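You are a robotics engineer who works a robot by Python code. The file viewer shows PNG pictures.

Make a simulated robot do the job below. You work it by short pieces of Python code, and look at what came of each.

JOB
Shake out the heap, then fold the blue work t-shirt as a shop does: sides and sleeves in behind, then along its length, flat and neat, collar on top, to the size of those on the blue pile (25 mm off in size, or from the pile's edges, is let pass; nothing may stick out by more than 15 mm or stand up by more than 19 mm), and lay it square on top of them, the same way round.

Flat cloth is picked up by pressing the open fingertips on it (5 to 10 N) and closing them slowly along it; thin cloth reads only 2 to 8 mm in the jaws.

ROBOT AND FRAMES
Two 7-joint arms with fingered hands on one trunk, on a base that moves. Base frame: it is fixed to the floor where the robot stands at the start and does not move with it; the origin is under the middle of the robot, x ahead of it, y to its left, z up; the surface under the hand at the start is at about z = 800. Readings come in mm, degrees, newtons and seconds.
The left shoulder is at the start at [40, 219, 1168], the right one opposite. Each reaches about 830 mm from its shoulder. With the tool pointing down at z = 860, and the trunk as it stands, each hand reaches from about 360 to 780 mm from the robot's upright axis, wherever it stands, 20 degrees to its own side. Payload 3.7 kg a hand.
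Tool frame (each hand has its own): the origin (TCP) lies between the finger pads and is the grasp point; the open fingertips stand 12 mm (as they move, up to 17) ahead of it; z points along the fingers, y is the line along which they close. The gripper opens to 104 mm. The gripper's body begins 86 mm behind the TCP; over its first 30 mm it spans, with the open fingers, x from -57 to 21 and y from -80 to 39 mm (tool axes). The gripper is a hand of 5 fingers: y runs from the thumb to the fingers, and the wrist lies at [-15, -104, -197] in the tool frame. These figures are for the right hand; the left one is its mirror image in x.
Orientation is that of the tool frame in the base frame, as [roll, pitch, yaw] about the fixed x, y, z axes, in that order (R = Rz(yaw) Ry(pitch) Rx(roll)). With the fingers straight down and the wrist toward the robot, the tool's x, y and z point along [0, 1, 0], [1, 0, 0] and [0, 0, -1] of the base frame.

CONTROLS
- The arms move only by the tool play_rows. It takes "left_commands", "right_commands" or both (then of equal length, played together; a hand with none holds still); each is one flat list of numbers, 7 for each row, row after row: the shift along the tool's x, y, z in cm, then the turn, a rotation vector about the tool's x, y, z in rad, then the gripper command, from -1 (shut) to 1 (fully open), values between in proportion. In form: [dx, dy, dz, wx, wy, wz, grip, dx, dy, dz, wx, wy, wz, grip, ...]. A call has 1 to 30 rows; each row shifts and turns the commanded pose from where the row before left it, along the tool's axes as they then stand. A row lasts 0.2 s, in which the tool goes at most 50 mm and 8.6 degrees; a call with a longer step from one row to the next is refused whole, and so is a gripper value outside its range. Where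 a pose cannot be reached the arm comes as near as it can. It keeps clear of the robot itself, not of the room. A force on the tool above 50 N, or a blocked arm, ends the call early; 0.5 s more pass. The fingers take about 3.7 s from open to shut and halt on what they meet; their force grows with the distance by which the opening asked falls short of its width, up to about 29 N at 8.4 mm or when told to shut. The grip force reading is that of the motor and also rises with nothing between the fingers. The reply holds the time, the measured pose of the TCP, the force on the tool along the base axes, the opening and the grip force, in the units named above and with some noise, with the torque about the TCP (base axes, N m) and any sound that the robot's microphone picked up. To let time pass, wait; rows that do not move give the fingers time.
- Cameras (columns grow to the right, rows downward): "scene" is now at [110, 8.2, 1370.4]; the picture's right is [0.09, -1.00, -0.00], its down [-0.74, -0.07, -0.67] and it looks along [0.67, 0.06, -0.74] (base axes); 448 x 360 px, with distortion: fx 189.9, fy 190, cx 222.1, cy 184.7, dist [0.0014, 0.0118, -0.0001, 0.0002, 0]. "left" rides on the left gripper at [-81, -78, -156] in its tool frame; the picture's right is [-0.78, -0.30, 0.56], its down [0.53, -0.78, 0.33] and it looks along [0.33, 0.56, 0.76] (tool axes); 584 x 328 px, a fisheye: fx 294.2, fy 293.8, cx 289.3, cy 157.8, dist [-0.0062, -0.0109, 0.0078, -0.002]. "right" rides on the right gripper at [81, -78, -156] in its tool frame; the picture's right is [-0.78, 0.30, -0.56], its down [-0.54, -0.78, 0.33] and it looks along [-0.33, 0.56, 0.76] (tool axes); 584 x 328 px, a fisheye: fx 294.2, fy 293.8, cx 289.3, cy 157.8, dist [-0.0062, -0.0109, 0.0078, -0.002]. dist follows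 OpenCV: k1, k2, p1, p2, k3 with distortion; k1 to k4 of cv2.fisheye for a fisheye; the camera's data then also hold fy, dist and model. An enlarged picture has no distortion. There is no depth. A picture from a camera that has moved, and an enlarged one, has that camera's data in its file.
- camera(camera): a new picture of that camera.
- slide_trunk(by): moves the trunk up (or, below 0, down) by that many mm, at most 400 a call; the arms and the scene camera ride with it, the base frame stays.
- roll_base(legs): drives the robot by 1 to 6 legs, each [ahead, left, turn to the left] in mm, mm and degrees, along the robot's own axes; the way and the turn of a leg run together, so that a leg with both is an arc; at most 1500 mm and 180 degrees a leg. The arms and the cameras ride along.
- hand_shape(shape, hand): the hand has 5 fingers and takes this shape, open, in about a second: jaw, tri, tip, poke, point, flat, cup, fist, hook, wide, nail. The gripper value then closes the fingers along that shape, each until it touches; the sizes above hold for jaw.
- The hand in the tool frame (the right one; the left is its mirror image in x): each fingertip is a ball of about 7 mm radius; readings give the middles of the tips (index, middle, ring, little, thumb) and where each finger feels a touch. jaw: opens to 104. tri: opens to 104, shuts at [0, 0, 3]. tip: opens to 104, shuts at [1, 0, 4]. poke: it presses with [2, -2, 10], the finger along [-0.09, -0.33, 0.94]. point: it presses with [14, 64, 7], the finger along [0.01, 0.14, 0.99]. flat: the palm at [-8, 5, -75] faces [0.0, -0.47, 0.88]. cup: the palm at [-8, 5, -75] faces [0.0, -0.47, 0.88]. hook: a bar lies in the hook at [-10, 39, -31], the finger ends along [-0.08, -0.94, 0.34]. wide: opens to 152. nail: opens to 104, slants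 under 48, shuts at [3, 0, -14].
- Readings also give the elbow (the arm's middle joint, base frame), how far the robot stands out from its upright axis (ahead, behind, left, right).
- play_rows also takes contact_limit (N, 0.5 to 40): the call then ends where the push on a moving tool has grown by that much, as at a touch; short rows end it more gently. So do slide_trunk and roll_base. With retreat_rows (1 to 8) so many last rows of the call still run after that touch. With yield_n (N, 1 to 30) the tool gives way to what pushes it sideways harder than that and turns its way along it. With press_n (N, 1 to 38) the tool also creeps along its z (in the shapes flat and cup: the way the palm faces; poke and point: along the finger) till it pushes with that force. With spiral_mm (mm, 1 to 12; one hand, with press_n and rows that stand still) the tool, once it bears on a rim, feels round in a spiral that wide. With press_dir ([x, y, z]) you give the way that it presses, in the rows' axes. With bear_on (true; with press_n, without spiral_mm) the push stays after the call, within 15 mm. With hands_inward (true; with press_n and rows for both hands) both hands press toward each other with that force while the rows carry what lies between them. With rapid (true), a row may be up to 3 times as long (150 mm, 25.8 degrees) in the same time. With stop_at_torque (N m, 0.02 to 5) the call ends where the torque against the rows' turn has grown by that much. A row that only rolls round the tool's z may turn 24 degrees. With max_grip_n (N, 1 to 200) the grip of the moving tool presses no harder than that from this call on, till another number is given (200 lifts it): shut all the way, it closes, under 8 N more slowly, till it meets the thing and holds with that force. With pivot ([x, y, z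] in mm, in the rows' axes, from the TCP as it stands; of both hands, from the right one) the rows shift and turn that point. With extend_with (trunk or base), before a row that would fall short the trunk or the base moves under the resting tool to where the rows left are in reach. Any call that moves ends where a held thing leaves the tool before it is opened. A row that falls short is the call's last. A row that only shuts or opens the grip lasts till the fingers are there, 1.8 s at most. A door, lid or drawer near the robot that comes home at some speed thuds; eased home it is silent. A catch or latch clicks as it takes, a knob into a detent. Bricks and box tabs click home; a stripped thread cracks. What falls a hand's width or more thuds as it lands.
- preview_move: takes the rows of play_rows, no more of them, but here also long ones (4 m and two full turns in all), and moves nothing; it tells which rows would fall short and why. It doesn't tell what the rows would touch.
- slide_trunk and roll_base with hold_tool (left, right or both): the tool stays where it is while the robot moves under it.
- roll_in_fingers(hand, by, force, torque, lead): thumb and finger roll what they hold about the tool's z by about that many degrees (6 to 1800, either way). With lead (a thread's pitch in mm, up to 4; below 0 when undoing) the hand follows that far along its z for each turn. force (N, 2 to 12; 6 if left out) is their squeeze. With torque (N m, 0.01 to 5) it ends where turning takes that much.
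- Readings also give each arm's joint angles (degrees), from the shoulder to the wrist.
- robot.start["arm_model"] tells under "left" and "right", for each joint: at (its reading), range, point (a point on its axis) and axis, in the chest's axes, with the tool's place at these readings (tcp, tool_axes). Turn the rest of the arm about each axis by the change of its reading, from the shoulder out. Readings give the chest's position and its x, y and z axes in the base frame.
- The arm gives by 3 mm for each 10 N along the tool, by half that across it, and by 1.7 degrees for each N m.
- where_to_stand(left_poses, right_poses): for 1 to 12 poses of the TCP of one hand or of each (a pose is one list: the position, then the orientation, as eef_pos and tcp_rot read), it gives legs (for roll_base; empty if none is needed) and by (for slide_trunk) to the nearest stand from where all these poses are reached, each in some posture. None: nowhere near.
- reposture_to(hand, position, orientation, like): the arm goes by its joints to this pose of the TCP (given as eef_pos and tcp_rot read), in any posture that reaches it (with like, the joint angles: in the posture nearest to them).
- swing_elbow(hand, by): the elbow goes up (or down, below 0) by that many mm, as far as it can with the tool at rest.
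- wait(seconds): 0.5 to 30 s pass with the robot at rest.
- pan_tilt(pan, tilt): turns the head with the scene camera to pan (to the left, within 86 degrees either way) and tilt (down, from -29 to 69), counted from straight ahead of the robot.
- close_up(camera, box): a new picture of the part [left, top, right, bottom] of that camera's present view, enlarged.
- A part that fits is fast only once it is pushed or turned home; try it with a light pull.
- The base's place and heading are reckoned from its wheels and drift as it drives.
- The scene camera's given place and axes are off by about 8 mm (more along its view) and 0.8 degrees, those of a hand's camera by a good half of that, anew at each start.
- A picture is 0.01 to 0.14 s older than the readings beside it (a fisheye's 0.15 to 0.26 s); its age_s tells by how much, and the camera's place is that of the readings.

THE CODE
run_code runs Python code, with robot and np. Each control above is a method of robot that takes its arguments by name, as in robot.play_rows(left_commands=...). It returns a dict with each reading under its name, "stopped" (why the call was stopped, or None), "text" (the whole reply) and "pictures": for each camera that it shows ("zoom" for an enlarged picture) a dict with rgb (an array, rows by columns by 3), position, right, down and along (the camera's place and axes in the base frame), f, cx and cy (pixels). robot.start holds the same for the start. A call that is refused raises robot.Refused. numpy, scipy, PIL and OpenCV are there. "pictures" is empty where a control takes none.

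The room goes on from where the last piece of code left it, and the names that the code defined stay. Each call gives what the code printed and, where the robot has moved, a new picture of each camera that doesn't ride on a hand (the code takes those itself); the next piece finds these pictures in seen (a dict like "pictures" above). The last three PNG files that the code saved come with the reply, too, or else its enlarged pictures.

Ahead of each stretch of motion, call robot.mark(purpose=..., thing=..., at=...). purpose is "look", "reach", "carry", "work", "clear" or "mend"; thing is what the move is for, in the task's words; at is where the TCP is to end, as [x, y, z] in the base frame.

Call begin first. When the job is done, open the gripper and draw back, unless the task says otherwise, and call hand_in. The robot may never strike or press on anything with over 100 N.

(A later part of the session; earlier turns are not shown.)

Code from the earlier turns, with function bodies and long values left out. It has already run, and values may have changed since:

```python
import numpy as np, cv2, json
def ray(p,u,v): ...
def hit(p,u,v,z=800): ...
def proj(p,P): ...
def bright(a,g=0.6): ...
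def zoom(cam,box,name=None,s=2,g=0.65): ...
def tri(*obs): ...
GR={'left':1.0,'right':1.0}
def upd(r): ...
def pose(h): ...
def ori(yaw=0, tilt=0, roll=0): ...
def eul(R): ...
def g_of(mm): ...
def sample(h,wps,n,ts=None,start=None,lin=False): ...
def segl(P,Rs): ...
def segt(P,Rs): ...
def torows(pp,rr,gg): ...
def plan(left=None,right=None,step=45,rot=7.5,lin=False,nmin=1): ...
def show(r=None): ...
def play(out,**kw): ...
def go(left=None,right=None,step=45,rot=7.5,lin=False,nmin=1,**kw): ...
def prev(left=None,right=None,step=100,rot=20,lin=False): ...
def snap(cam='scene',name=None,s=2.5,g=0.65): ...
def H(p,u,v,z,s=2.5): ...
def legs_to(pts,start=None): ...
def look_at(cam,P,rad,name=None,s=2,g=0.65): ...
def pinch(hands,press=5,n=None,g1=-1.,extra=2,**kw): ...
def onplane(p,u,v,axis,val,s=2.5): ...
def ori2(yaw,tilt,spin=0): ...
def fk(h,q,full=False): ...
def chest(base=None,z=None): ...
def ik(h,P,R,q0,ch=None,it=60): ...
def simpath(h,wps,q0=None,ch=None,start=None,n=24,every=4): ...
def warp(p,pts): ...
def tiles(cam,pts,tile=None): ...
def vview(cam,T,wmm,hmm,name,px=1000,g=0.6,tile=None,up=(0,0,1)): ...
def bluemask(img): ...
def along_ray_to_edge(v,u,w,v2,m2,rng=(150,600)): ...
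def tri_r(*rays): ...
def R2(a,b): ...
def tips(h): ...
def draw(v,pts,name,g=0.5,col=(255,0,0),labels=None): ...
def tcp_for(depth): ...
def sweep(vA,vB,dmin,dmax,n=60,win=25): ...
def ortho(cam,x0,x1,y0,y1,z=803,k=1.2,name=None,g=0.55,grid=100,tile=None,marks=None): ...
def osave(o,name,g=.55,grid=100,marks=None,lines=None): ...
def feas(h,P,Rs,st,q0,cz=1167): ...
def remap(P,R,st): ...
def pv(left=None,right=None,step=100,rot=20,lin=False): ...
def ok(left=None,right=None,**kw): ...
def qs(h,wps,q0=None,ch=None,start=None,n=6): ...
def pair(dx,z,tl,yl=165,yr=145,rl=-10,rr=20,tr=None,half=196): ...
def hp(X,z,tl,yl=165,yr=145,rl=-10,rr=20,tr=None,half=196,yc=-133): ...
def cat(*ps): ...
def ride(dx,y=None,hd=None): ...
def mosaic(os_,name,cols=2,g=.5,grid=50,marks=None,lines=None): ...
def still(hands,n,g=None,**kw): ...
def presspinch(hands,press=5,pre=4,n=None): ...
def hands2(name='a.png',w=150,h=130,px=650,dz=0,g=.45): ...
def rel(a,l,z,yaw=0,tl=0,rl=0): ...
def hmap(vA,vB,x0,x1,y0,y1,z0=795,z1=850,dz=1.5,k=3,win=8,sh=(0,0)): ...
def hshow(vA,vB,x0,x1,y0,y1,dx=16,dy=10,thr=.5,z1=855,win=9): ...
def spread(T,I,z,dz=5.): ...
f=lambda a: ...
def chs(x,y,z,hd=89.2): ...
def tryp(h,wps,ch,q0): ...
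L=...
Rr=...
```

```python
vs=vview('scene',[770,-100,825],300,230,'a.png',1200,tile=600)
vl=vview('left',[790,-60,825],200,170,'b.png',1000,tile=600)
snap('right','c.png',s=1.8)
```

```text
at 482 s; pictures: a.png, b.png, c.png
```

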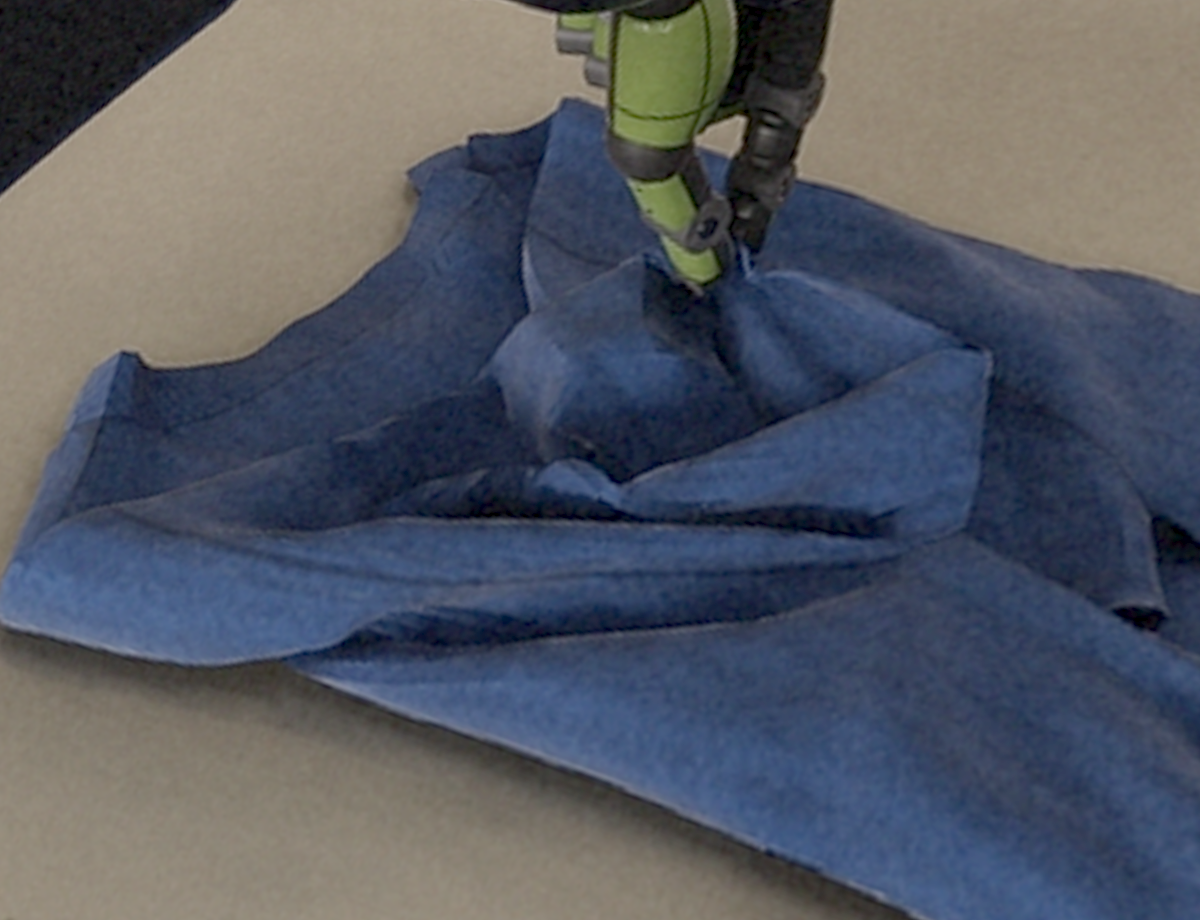

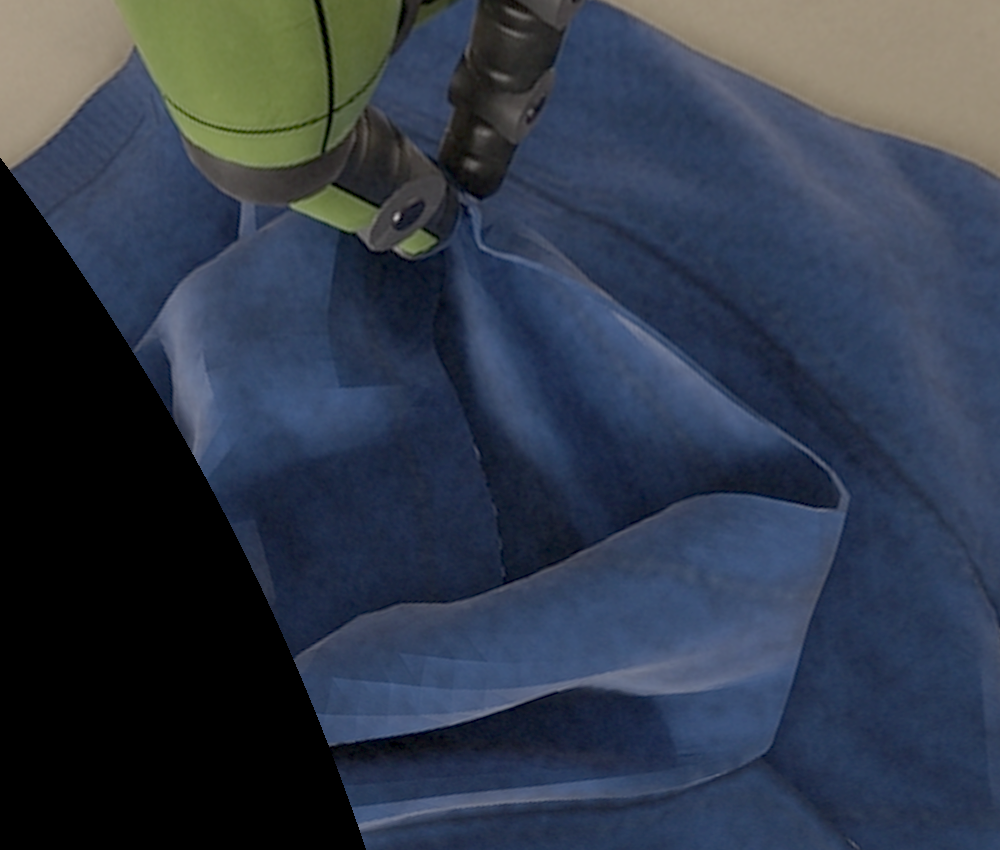

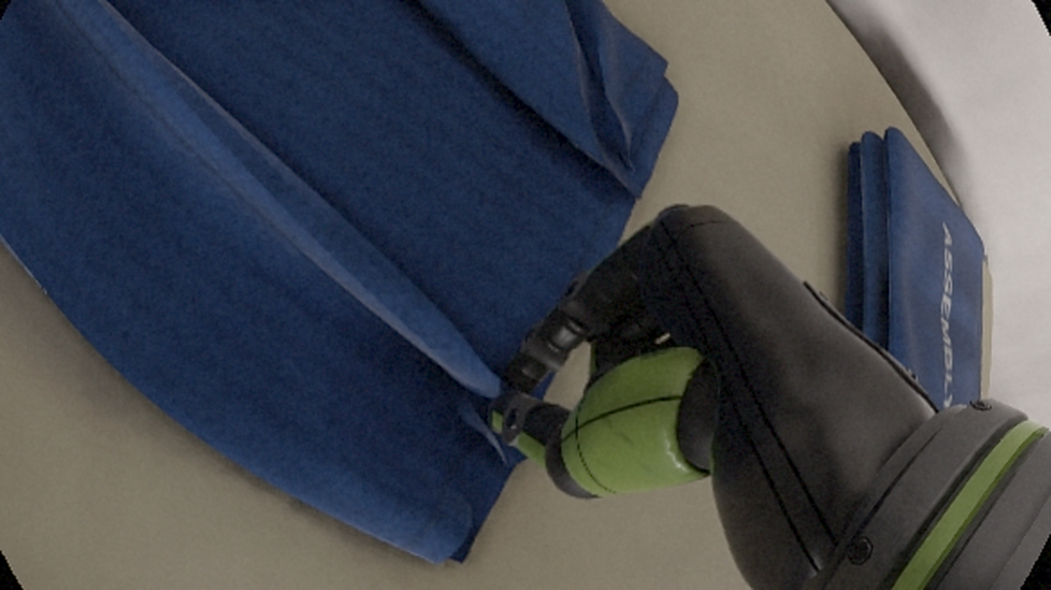

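```python
L=[((792,-22,845),ori(72,7,0),-1),((818,-26,828),ori(64,8,0),-1)]
Rr=[((1245,-174,828),ori(85,-16,0),-1),((1246,-171,823),ori(85,-17,0),-1)]
print(*qs('left',L),sep='\n')
if ok(L,Rr):
    robot.mark(purpose='work',thing='near side and sleeve of the blue t-shirt',at=[818,-26,828])
    go(L,Rr,step=10,rot=5)
    show()
    o=ortho('scene',560,1360,-500,300,z=810,k=1.3,name='a.png',grid=50)
    vs=vview('scene',[770,-100,825],300,230,'b.png',1200,tile=600)
```

```text
[70, 27, -45, 46, 60, -57, -11] e0 elb[710, -428, 988]
[68, 25, -44, 44, 65, -56, -21] e0 elb[719, -428, 979]
every row is in reach
L p=[817.4 -25.9 827.8] rot=[171.8   0.3 154.3] F=[-0.2  0.5  0.2] open=2.4 gf=29.1 elbow=[ 715.1 -430.1  977. ]
   q=[ 67.   25.7 -43.2  46.4  64.2 -56.  -20. ]
R p=[1246.2 -171.5  823.7] rot=[-162.9    0.   174.8] F=[1.  0.1 1. ] open=5.0 gf=29.3 elbow=[1427.1 -448.1  979. ]
   q=[ 67.4  31.  -58.5  80.   52.9 -90.1  43.4]
t=483.9 base=[1055.1, -750.1, 89.4] chest=[1056.3, -744.6, 1076.3] out=[760.0, 390.0, 420.0, 450.0] head=[-0.1, 55.0] stopped=None
at 484 s; pictures: scene, a.png, b.png
```

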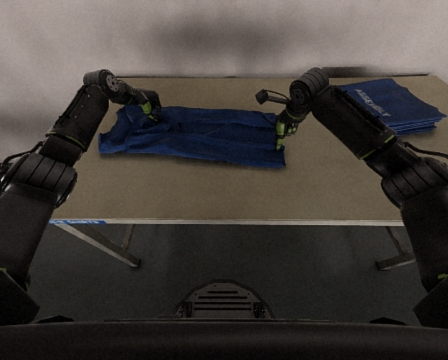

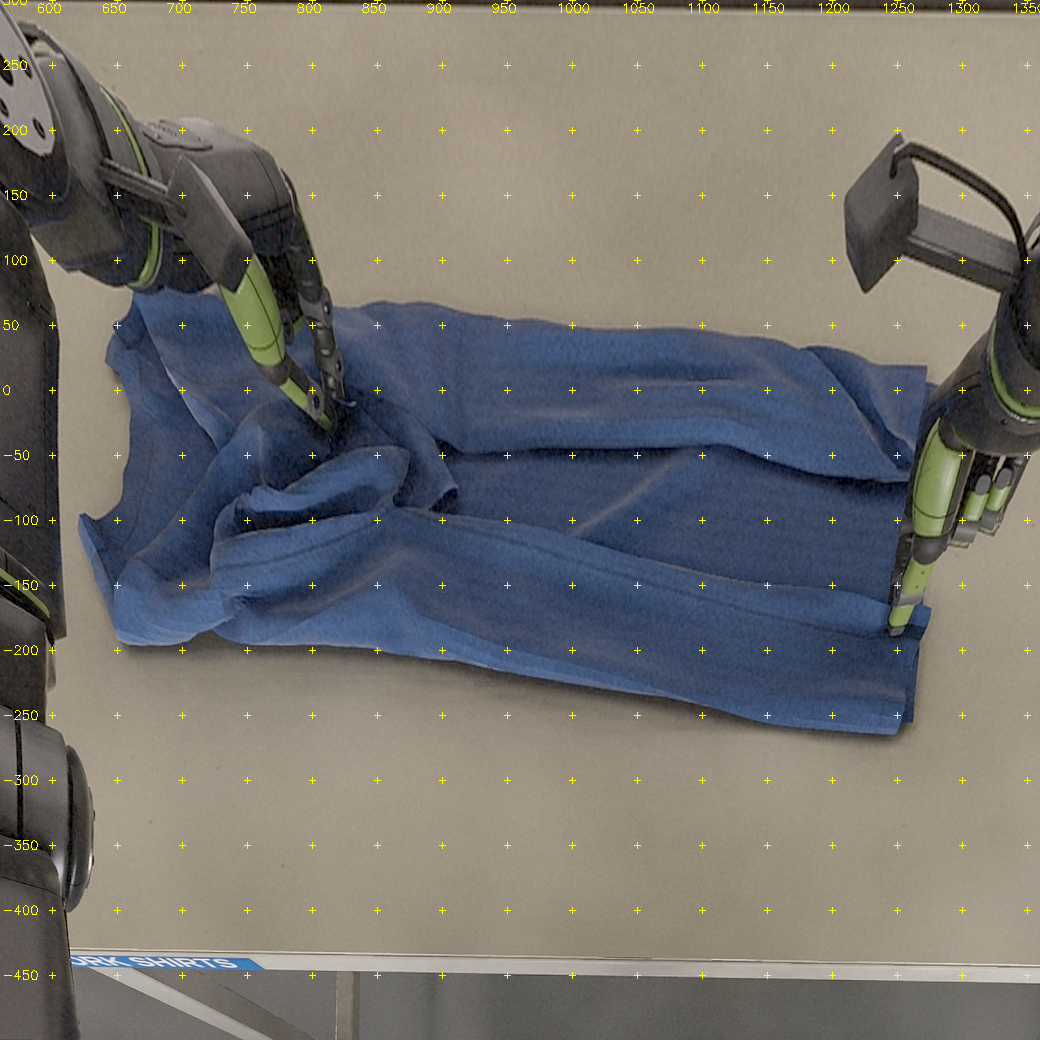

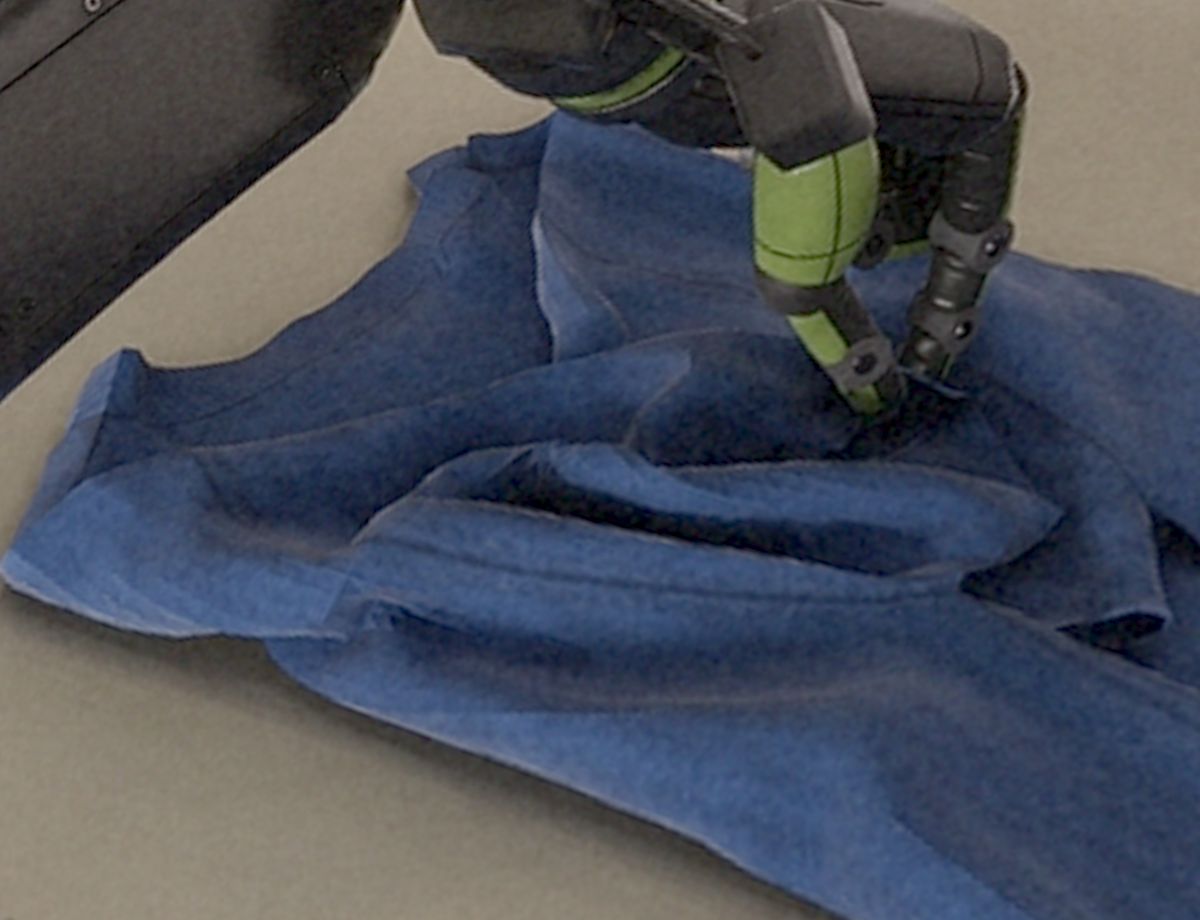

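```python
pl,Rl=pose('left');pr,Rr_=pose('right')
go(None,[(pr+[1,12,1],Rr_,-1)],step=6)
pr,Rr_=pose('right')
robot.mark(purpose='clear',thing='near side and sleeve of the blue t-shirt',at=[780,-75,890])
go([(pl+[0,0,2],Rl,g_of(22))],[(pr+[0,4,2],Rr_,g_of(24))],nmin=5)
L=[(pl+[0,2,38],ori(66,7,0),g_of(24)),((775,-62,890),ori(80,0,0),g_of(28))]
Rr=[(pr+[1,16,22],ori(85,-12,0),g_of(24)),((1262,-150,900),ori(88,-2,0),g_of(24))]
if ok(L,Rr):
    go(L,Rr,step=16)
    show()
    o=ortho('scene',560,1360,-400,200,z=810,k=1.3,name='a.png',grid=50)
    vs=vview('scene',[780,-90,825],260,190,'b.png',1200,tile=600)
    vl=vview('left',[790,-85,825],210,190,'c.png',1100,tile=600)
```

```text
every row is in reach
L p=[775.  -62.5 890.9] rot=[-180.     0.1  170. ] F=[-0.2  0.5  0.3] open=27.7 gf=0.0 elbow=[ 678.  -440.  1005.8]
   q=[ 72.5  33.3 -48.1  59.9  55.7 -71.7   6.6]
R p=[1261.8 -150.5  900.2] rot=[-178.    -0.2  178.3] F=[1.  0.2 0.5] open=23.3 gf=0.0 elbow=[1454.  -459.1  998. ]
   q=[ 70.3  36.6 -55.   90.2  48.5 -86.6  42.5]
t=489.5 base=[1055.1, -750.1, 89.4] chest=[1056.3, -745.0, 1075.3] out=[730.0, 390.0, 460.0, 470.0] head=[-0.1, 55.0] stopped=None
at 489 s; pictures: scene, a.png, b.png, c.png
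```

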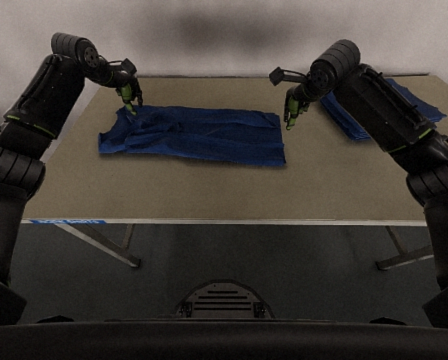

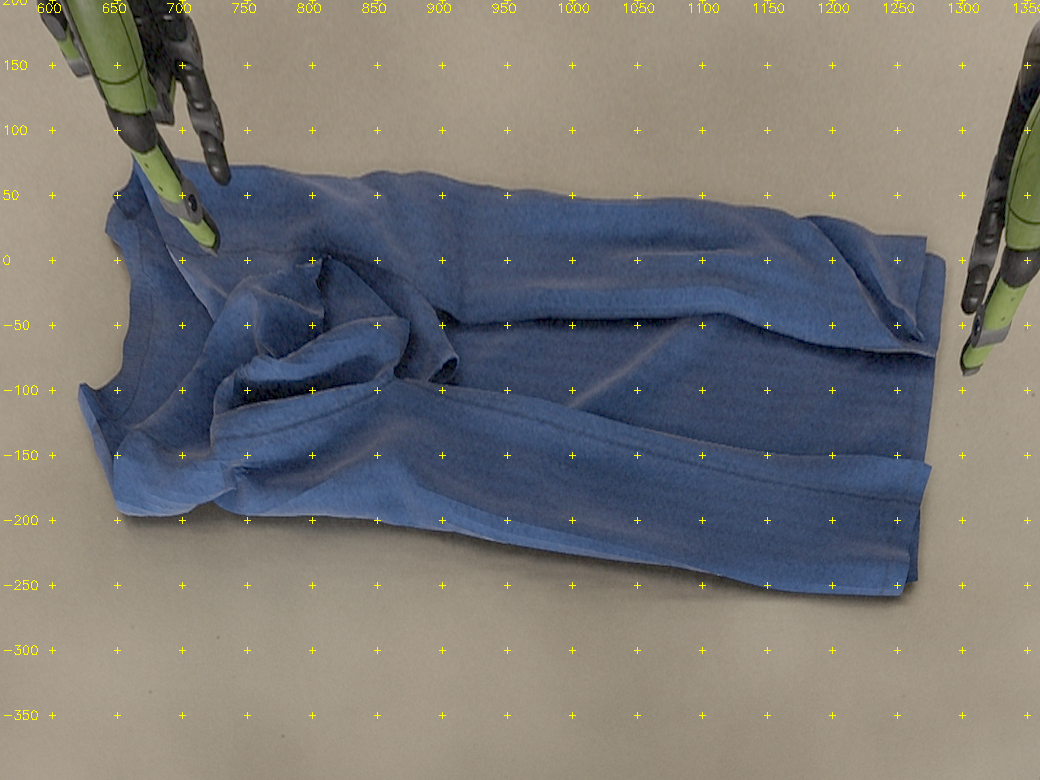

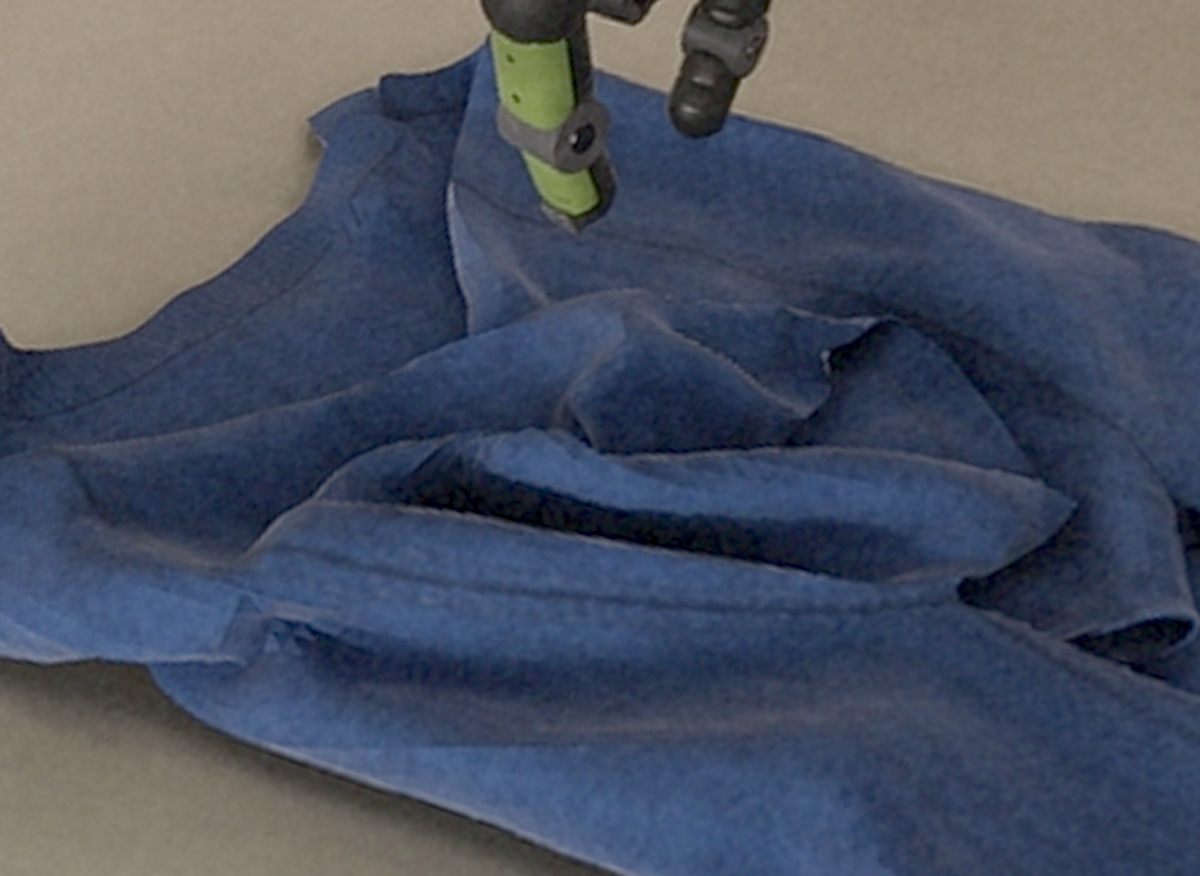

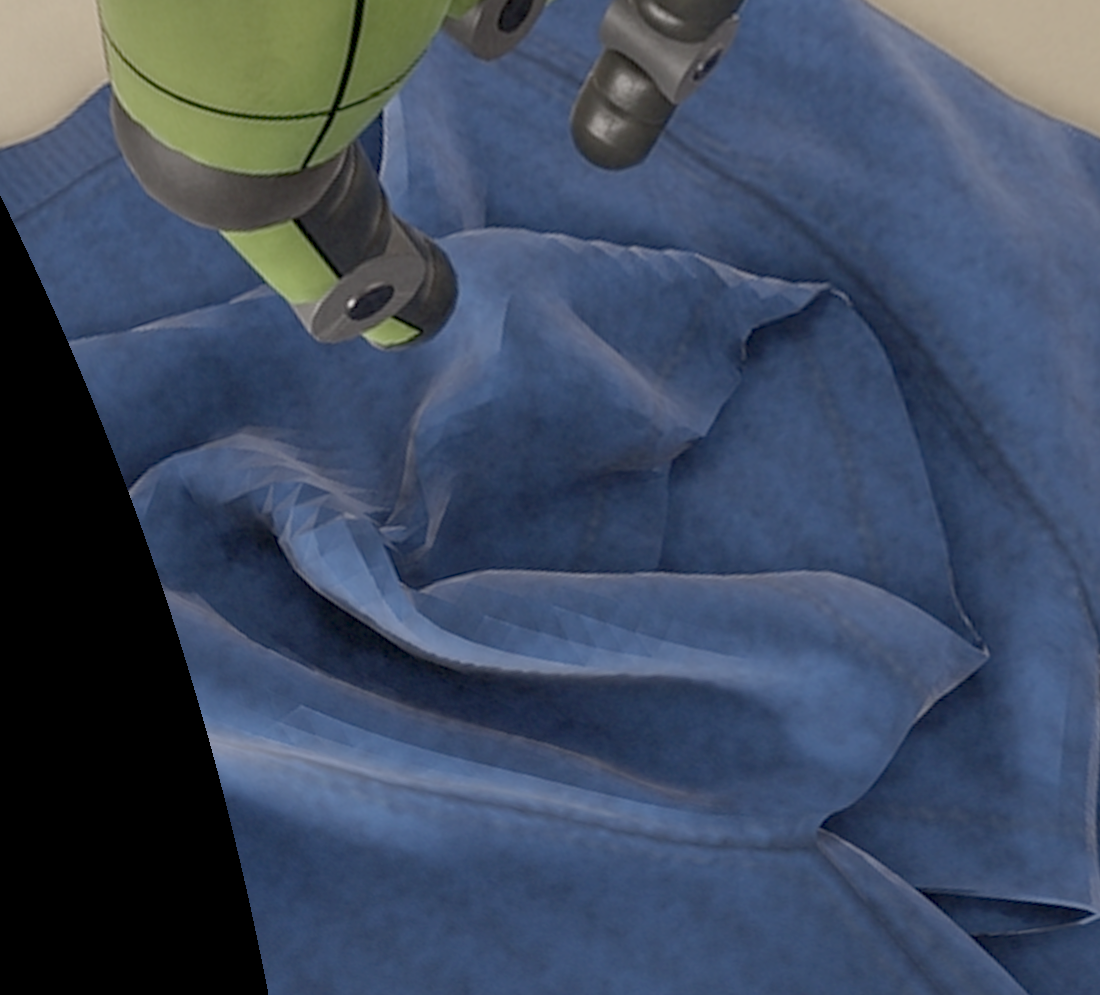

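```python
for n,a,b_ in [('tent end',(700,437),(815,412)),('kink',(745,337),(828,355)),('old pinch',(828,287),(880,320)),('U',(987,655),(1077,505)),('A',(820,832),(958,590)),('ridge',(430,400),(575,385)),('dent',(395,535),(590,445))]:
    X,e=tri((vl,*a),(vs,*b_));print(n,X.round(),e)
_=hshow(vl,vs,740,880,-130,20,dx=10,dy=8,win=7)
for uv in[(700,437),(668,465),(620,380),(545,300),(660,570)]: print(uv,hit(vl,*uv,825).round())
P_,R_=pose('left');print(proj(vl,tips('left')[[0,4]]).round())
```

```text
tent end [809. -52. 817.] [4.9, 4.9]
kink [803. -27. 815.] [3.9, 3.9]
old pinch [808.  -6. 814.] [2.4, 2.4]
U [876. -57. 815.] [2.4, 2.4]
A [ 867. -105.  824.] [2.4, 2.4]
ridge [766. -84. 833.] [4.5, 4.5]
dent [ 781. -110.  838.] [5.9, 5.9]
(0.367, 6, 3)
       740  750  760  770  780  790  800  810  820  830  840  850  860  870
   20   33    .    .    .    9   13   33   18   23   -3   -2   37    .    .
   12    .    .    .    6    8   11   12    .   44   45    .    .    .    .
    4    .    .    .    .    .   11   12   12   45   24    .    .   13    .
   -4    3    .    .    .    .    .    .    .   14   15    .    .    .    .
  -12    .    .    .    .    .   18   16   16   14   10   47    .    .   21
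  -20    .   25    .    .    .   28   15   16   12   10    9    .   18   26
  -28    .    .    .    .    .   20   14    9    9   11    9    7   18   31
  -36   24    .    .    .    .    .    .    8    9    .   10    9    5   46
  -44   23   26    .    .   26    .   11   10    .    .   11    .    .   51
  -52   11    .    .   28   26   22   14   14    .    .    .    .    .    .
  -60    .    .    .    .   27    .   11   12    .    .   23   21   21   19
  -68    .   -5   37   36    .   17   15    .    .    .    .   22   21   17
  -76   21    .    .    .   29   18    2    .    .    .    .   37   17   17
  -84   37    .    .   30    .    .   -5   32   32    0   -1   38    .    .
  -92   54    .    .    .    .    1   34   33   32   25   24   23   23   22
 -100    1    .    .    .    .   34   34   33   27   26   24   23   25   24
 -108    .    .    .    .    .   35   34   30   27   26   24    .    .   19
 -116   53    .    .    3    5   18   32   31   26   26   25   25   24    .
 -124   53    .    2   35   34   33   33   29   27   -2   48    .    .    .
(700, 437) [806. -57. 825.]
(668, 465) [804. -66. 825.]
(620, 380) [786. -57. 825.]
(545, 300) [763. -51. 825.]
(660, 570) [815. -84. 825.]
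[[656. 115.]
 [450. 269.]]
at 489 s; pictures: none, as the robot has not moved
```

```python
R=ori(82,2,0);P=np.array([799,-50,819.5])
L=[(P+[-3,-2,28],R,g_of(26)),(P,R,g_of(26))]
if ok(L):
    robot.mark(purpose='mend',thing='top corner of the near cuff',at=P.tolist())
    go(L,step=12)
    show();print(tips('left')[[0,4]].round(1))
    vl=vview('left',P,140,120,'a.png',900,tile=600);vs=vview('scene',P,190,140,'b.png',900,tile=600)
```

```text
every row is in reach
L p=[798.9 -49.8 818.5] rot=[178.2  -0.2 171.8] F=[-0.2  0.3  0.7] open=26.8 gf=0.1 elbow=[ 696. -441.  972.]
   q=[ 65.8  29.7 -49.4  57.8  49.9 -62.2  10.8]
R p=[1261.7 -150.2  900.7] rot=[-177.9   -0.2  178.3] F=[0.7 0.3 0.3] open=23.3 gf=0.1 elbow=[1454.1 -457.9  998.1]
   q=[ 70.4  36.5 -54.9  90.1  48.6 -86.7  42.4]
t=491.4 base=[1055.1, -750.1, 89.4] chest=[1056.4, -744.8, 1075.3] out=[740.0, 390.0, 440.0, 470.0] head=[-0.1, 55.0] stopped=None
[[802.1 -29.6 815. ]
 [795.5 -70.5 815. ]]
at 492 s; pictures: scene, a.png, b.png
```

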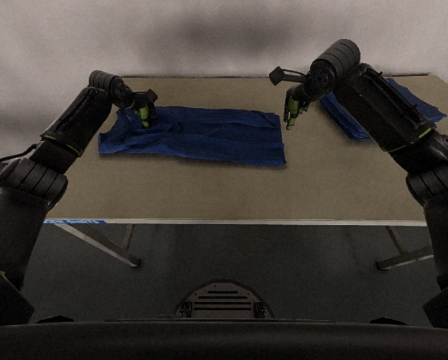

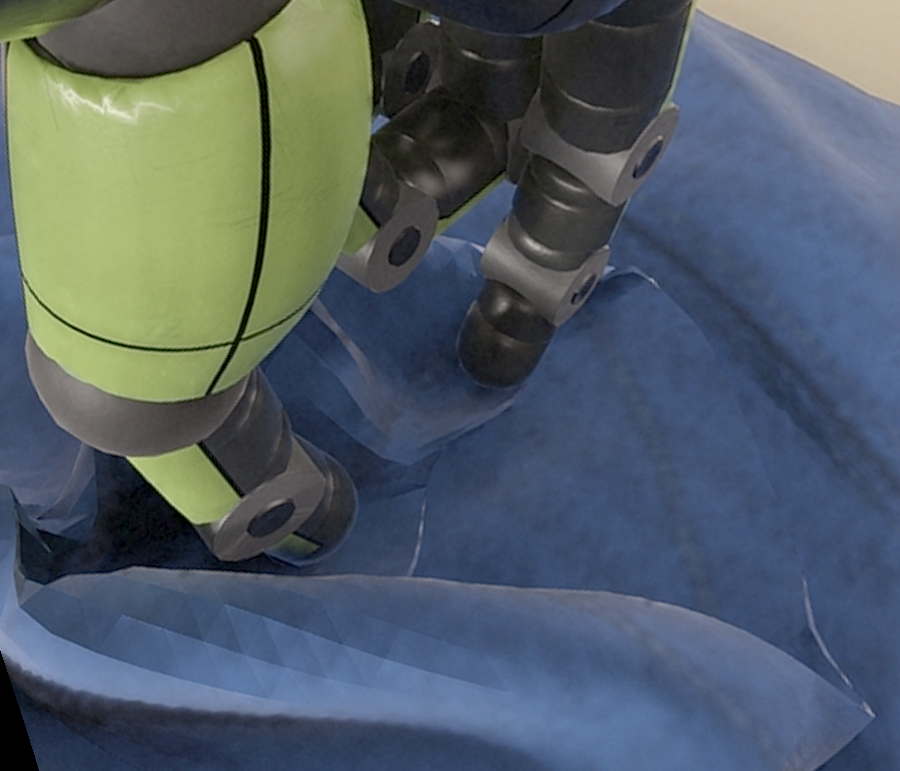

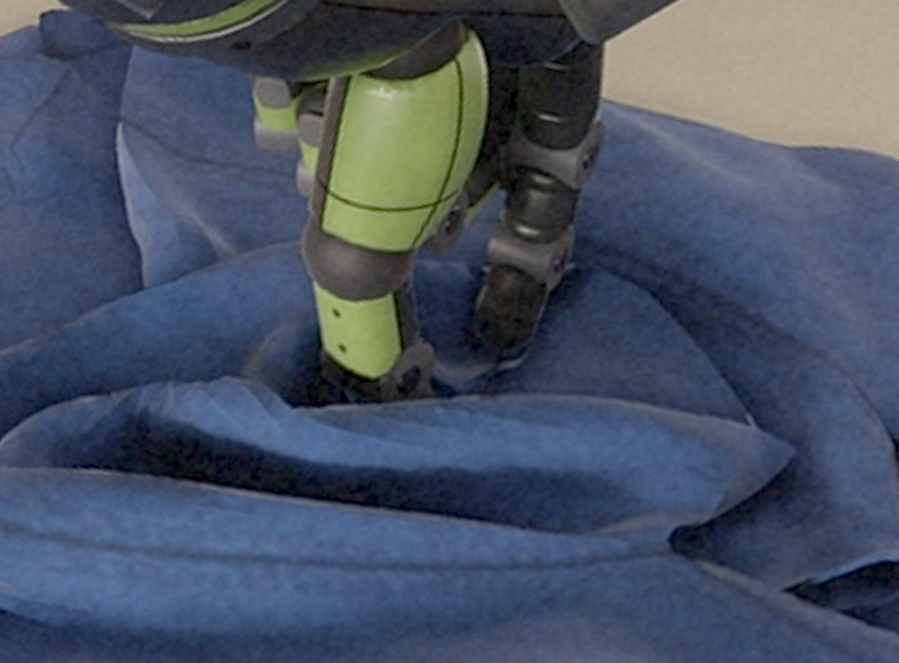

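```python
p,R=pose('left')
go(left=[(p+[-2,0,0],R,-1)],nmin=6)
r=still(['left'],2);print(r['left_opening'],r['left_grasp_force'])
L=[((792,-42,842),ori(82,3,0),-1),((778,-15,852),ori(85,6,0),-1),((768,2,838),ori(88,8,0),-1)]
if r['left_opening']>1.5 and ok(L):
    robot.mark(purpose='work',thing='near sleeve of the blue t-shirt',at=[768,2,838])
    go(L,step=10)
show()
o=ortho('scene',560,1000,-280,140,z=812,k=2.2,name='a.png',grid=50)
vs=vview('scene',[780,-80,825],280,210,'b.png',1100,tile=600)
vl=vview('left',[790,-40,825],210,190,'c.png',1000,tile=600)
```

```text
7.1 29.2
every row is in reach
L p=[767.6   1.8 837.1] rot=[171.7   0.  177.9] F=[-0.4  0.2  0.5] open=7.1 gf=29.0 elbow=[ 720.1 -423.1  990.9]
   q=[ 70.6  25.  -47.6  42.5  47.  -52.9   8.2]
R p=[1261.7 -150.   900.6] rot=[-177.9   -0.2  178.3] F=[0.8 0.  0.5] open=23.3 gf=0.1 elbow=[1454.1 -457.9  998.1]
   q=[ 70.4  36.5 -54.9  90.1  48.6 -86.7  42.4]
t=496.5 base=[1055.1, -750.1, 89.4] chest=[1056.4, -744.5, 1075.3] out=[780.0, 390.0, 420.0, 470.0] head=[-0.1, 55.0] stopped=None
at 497 s; pictures: scene, a.png, b.png, c.png
```

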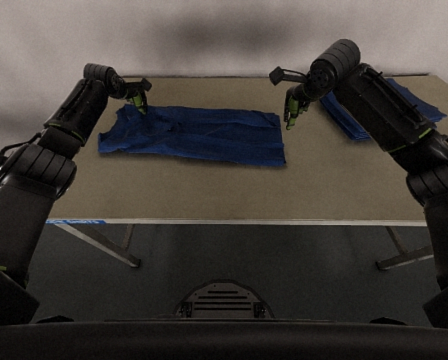

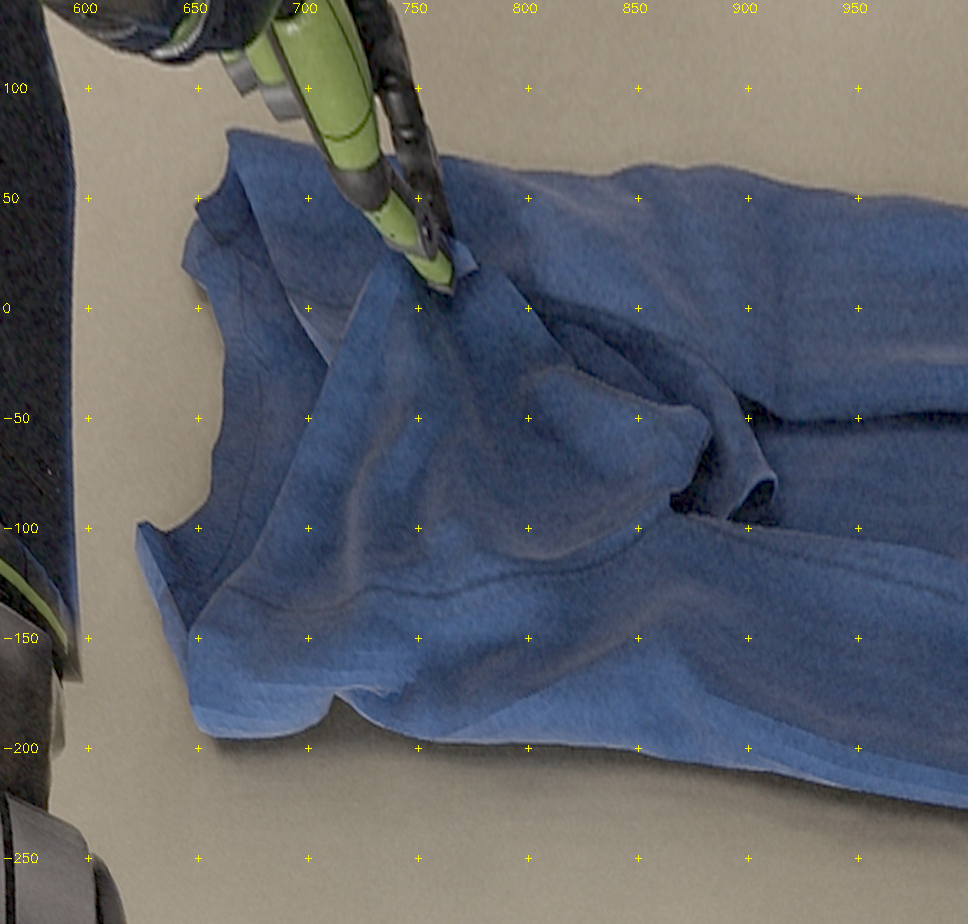

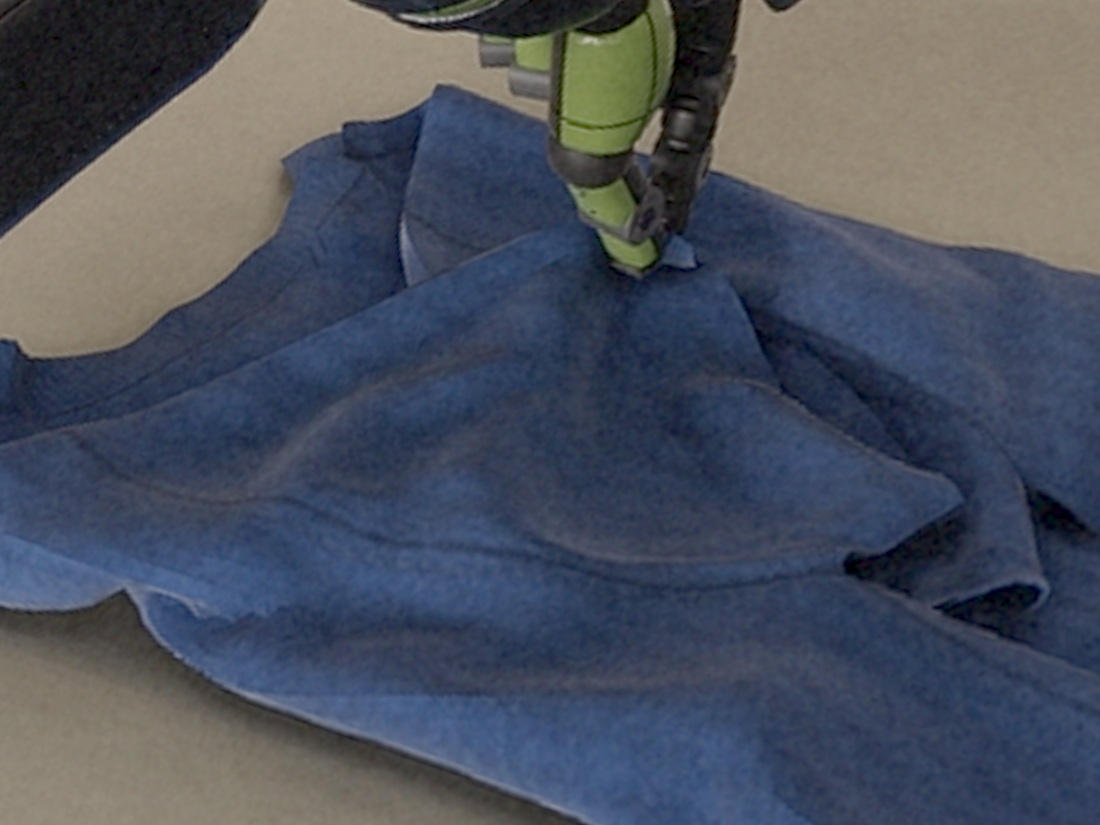

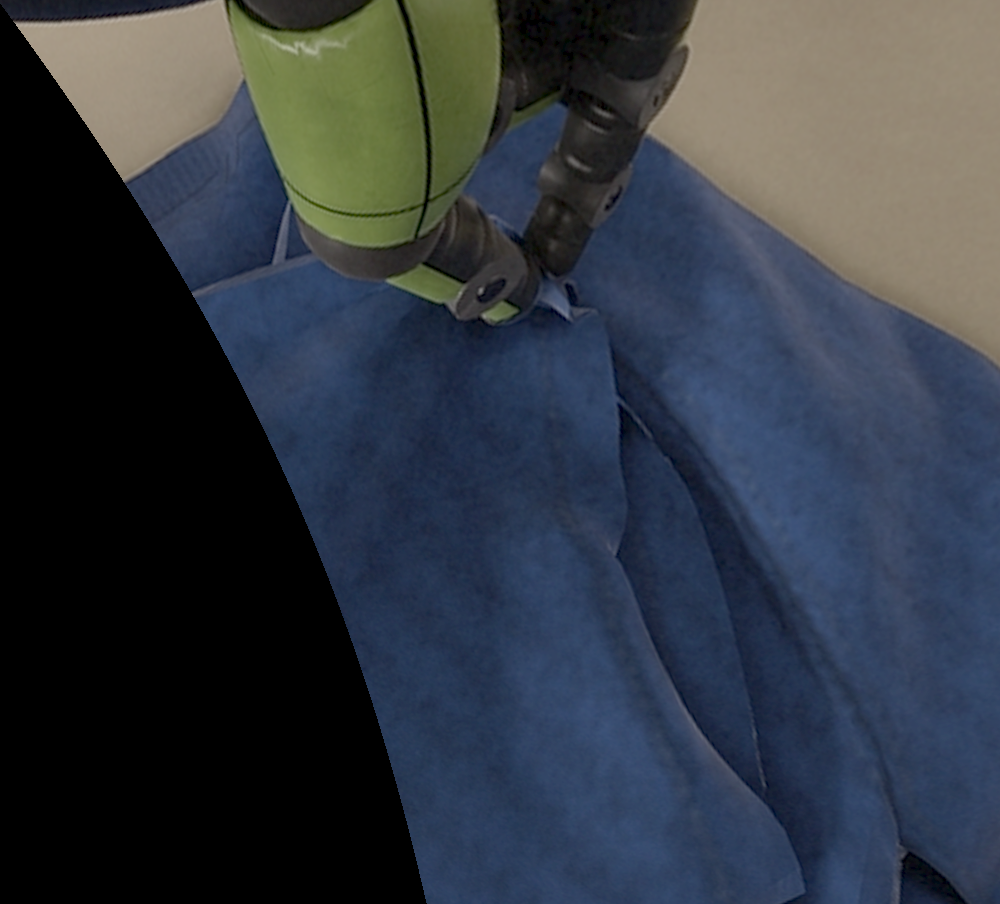

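```python
go(left=[((769,11,827),ori(88,8,0),-1)],step=6)
p,R=pose('left')
robot.mark(purpose='clear',thing='near sleeve of the blue t-shirt',at=[700,-110,900])
go(left=[(p+[0,3,1],R,g_of(22))],nmin=5)
L=[(p+[0,10,30],ori(88,8,0),g_of(22)),((730,-60,900),ori(84,2,0),g_of(16)),((680,-160,880),ori(80,0,0),g_of(14))]
if ok(L):
    go(L,step=24)
show()
o=ortho('scene',560,1360,-400,200,z=810,k=1.3,name='a.png',grid=50)
vs=vview('scene',[780,-80,825],340,230,'b.png',1100,tile=600)
vl=vview('left',[720,-150,820],230,200,'c.png',1000,tile=600)
```

```text
every row is in reach
L p=[ 681.3 -160.5  879.9] rot=[-179.8    0.1  170.3] F=[-0.2  0.3  0.5] open=14.4 gf=0.1 elbow=[ 584.  -534.1  989. ]
   q=[ 58.2  55.7 -40.3  83.7  64.4 -72.7   7.5]
R p=[1261.6 -149.9  900.5] rot=[-177.9   -0.2  178.3] F=[1.1 0.2 0.5] open=23.3 gf=0.1 elbow=[1454.1 -457.9  998.1]
   q=[ 70.4  36.4 -55.   89.9  48.6 -86.5  42.3]
t=502.5 base=[1055.1, -750.1, 89.4] chest=[1055.8, -745.2, 1075.6] out=[650.0, 390.0, 550.0, 470.0] head=[-0.1, 55.0] stopped=None
at 503 s; pictures: scene, a.png, b.png, c.png
```

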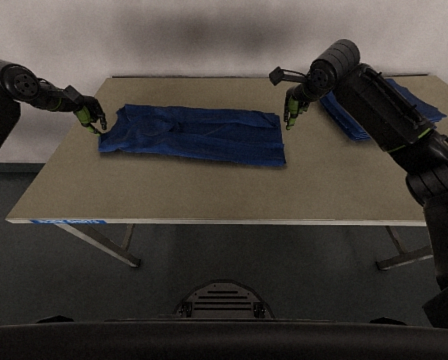

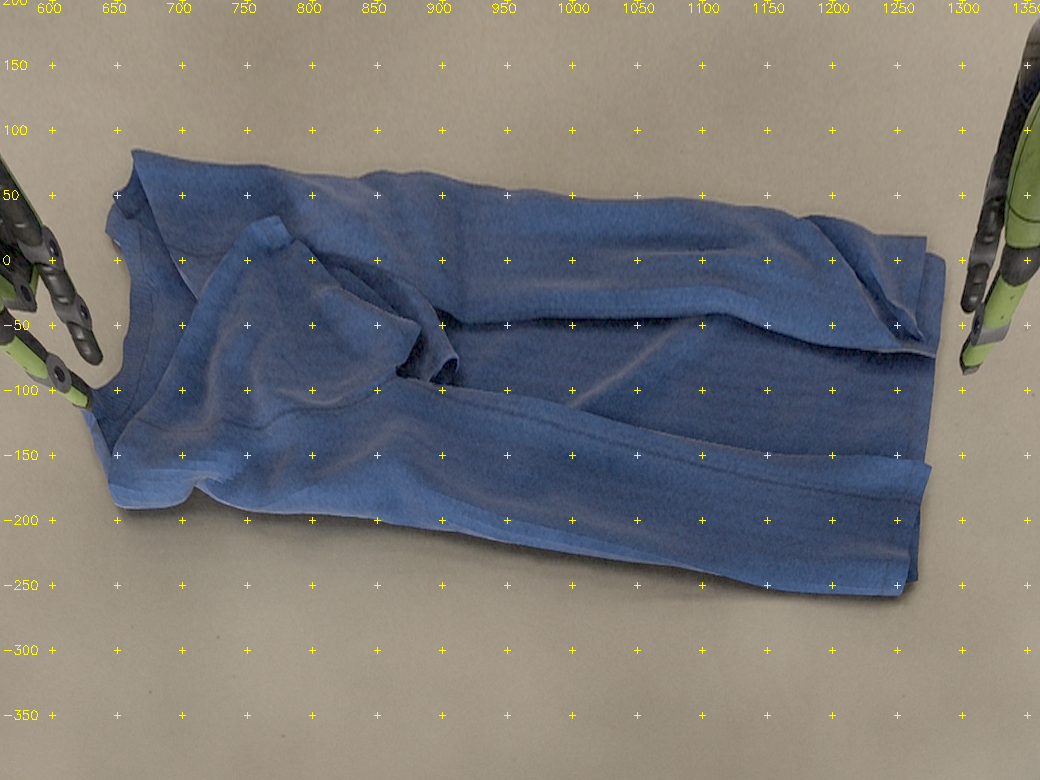

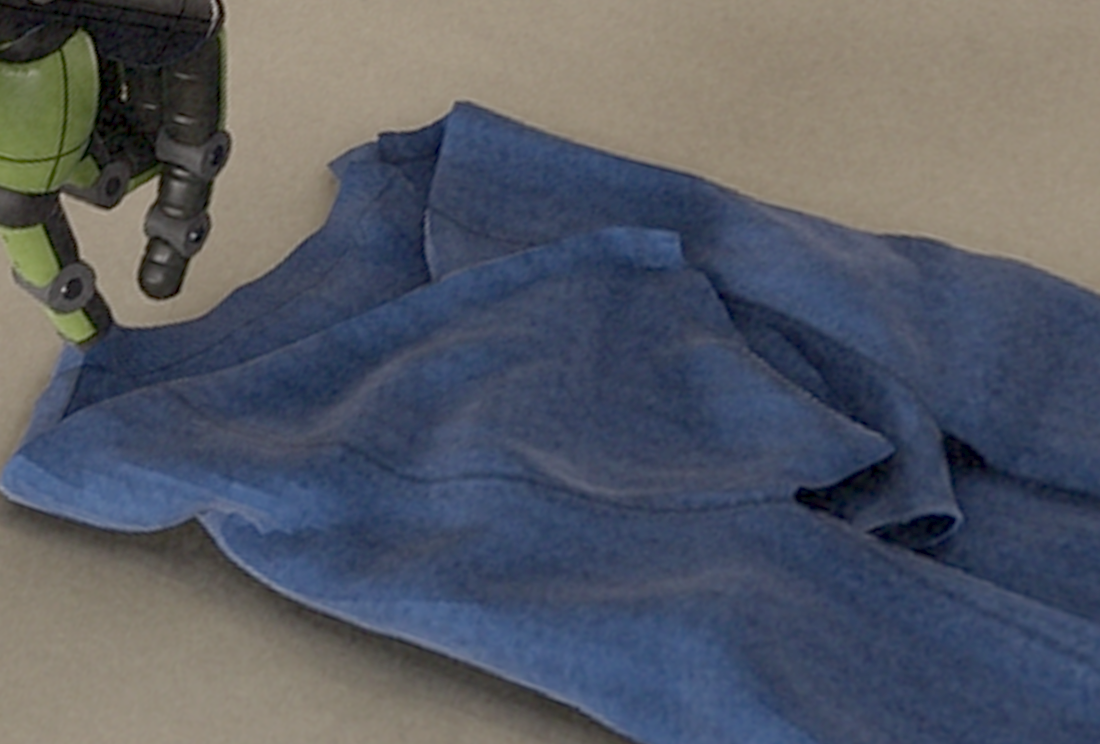

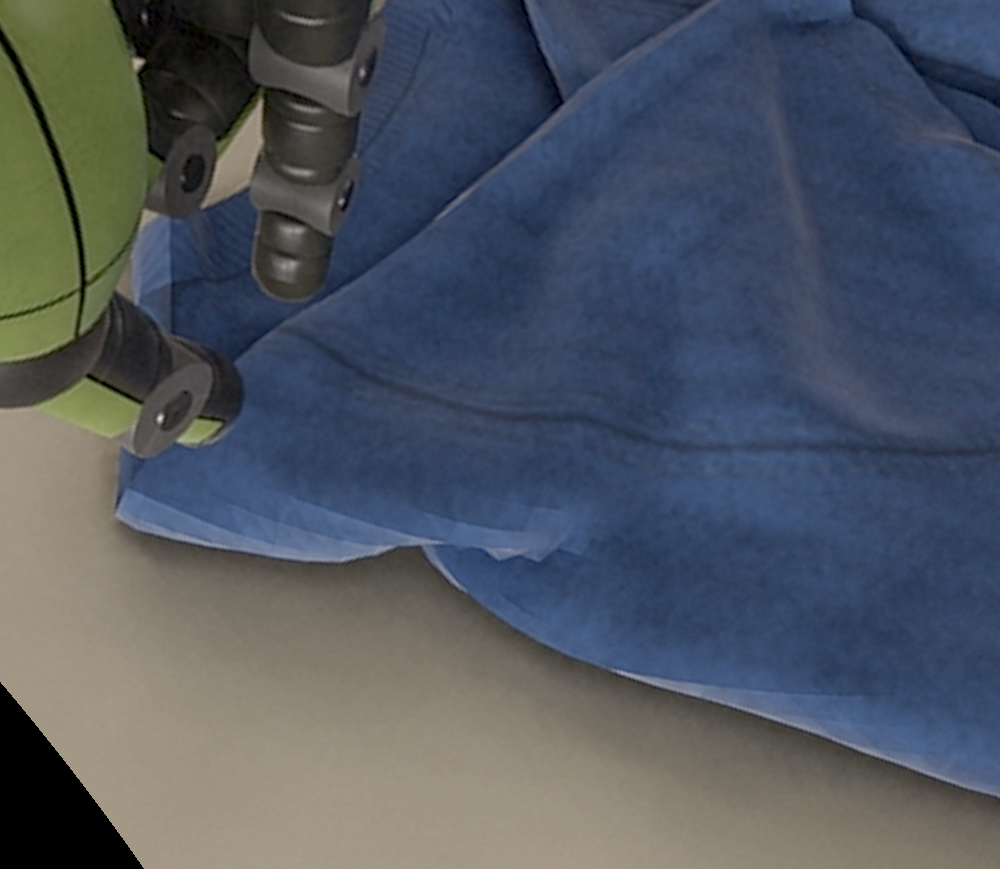

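```python
R=ori(80,0,0)
L=[((672,-160,845),R,g_of(14)),((670,-160,819),R,g_of(14))]
if ok(L):
    robot.mark(purpose='work',thing='near shoulder of the blue t-shirt',at=[654,-167,814])
    go(L,step=12)
    d=R.inv().apply([-16,-7,0])/10/4
    rows=[[0,0,0,0,0,0,GR['left']]]*5+[[*d,0,0,0,GR['left']]]*4
    r=upd(robot.play_rows(left_commands=[float(x) for q in rows for x in q],press_n=3))
    show()
    p,R=pose('left')
    robot.mark(purpose='clear',thing='near shoulder of the blue t-shirt',at=[700,-165,900])
    go(left=[(p+[0,0,35],R,GR['left']),((720,-175,915),ori(70,0,0),g_of(30))],step=25)
    o=ortho('scene',560,1360,-400,200,z=810,k=1.3,name='a.png',grid=50)
    vs=vview('scene',[780,-80,825],340,230,'b.png',1100,tile=600)
```

```text
every row is in reach
L p=[ 654.3 -166.7  815.7] rot=[179.8   0.1 169.9] F=[0.5 0.5 0.9] open=14.6 gf=0.0 elbow=[ 576.  -556.9  974. ]
   q=[ 50.4  58.3 -41.4  80.8  66.6 -62.    2.8]
R p=[1261.4 -150.2  900.8] rot=[-177.9   -0.2  178.3] F=[1.2 0.2 0.4] open=23.3 gf=0.1 elbow=[1454.1 -457.9  998.1]
   q=[ 70.4  36.4 -55.   89.9  48.6 -86.6  42.3]
t=507.0 base=[1055.1, -750.1, 89.4] chest=[1055.7, -745.6, 1075.2] out=[650.0, 390.0, 560.0, 470.0] head=[-0.1, 55.0] stopped=None
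at 509 s; pictures: scene, a.png, b.png
```

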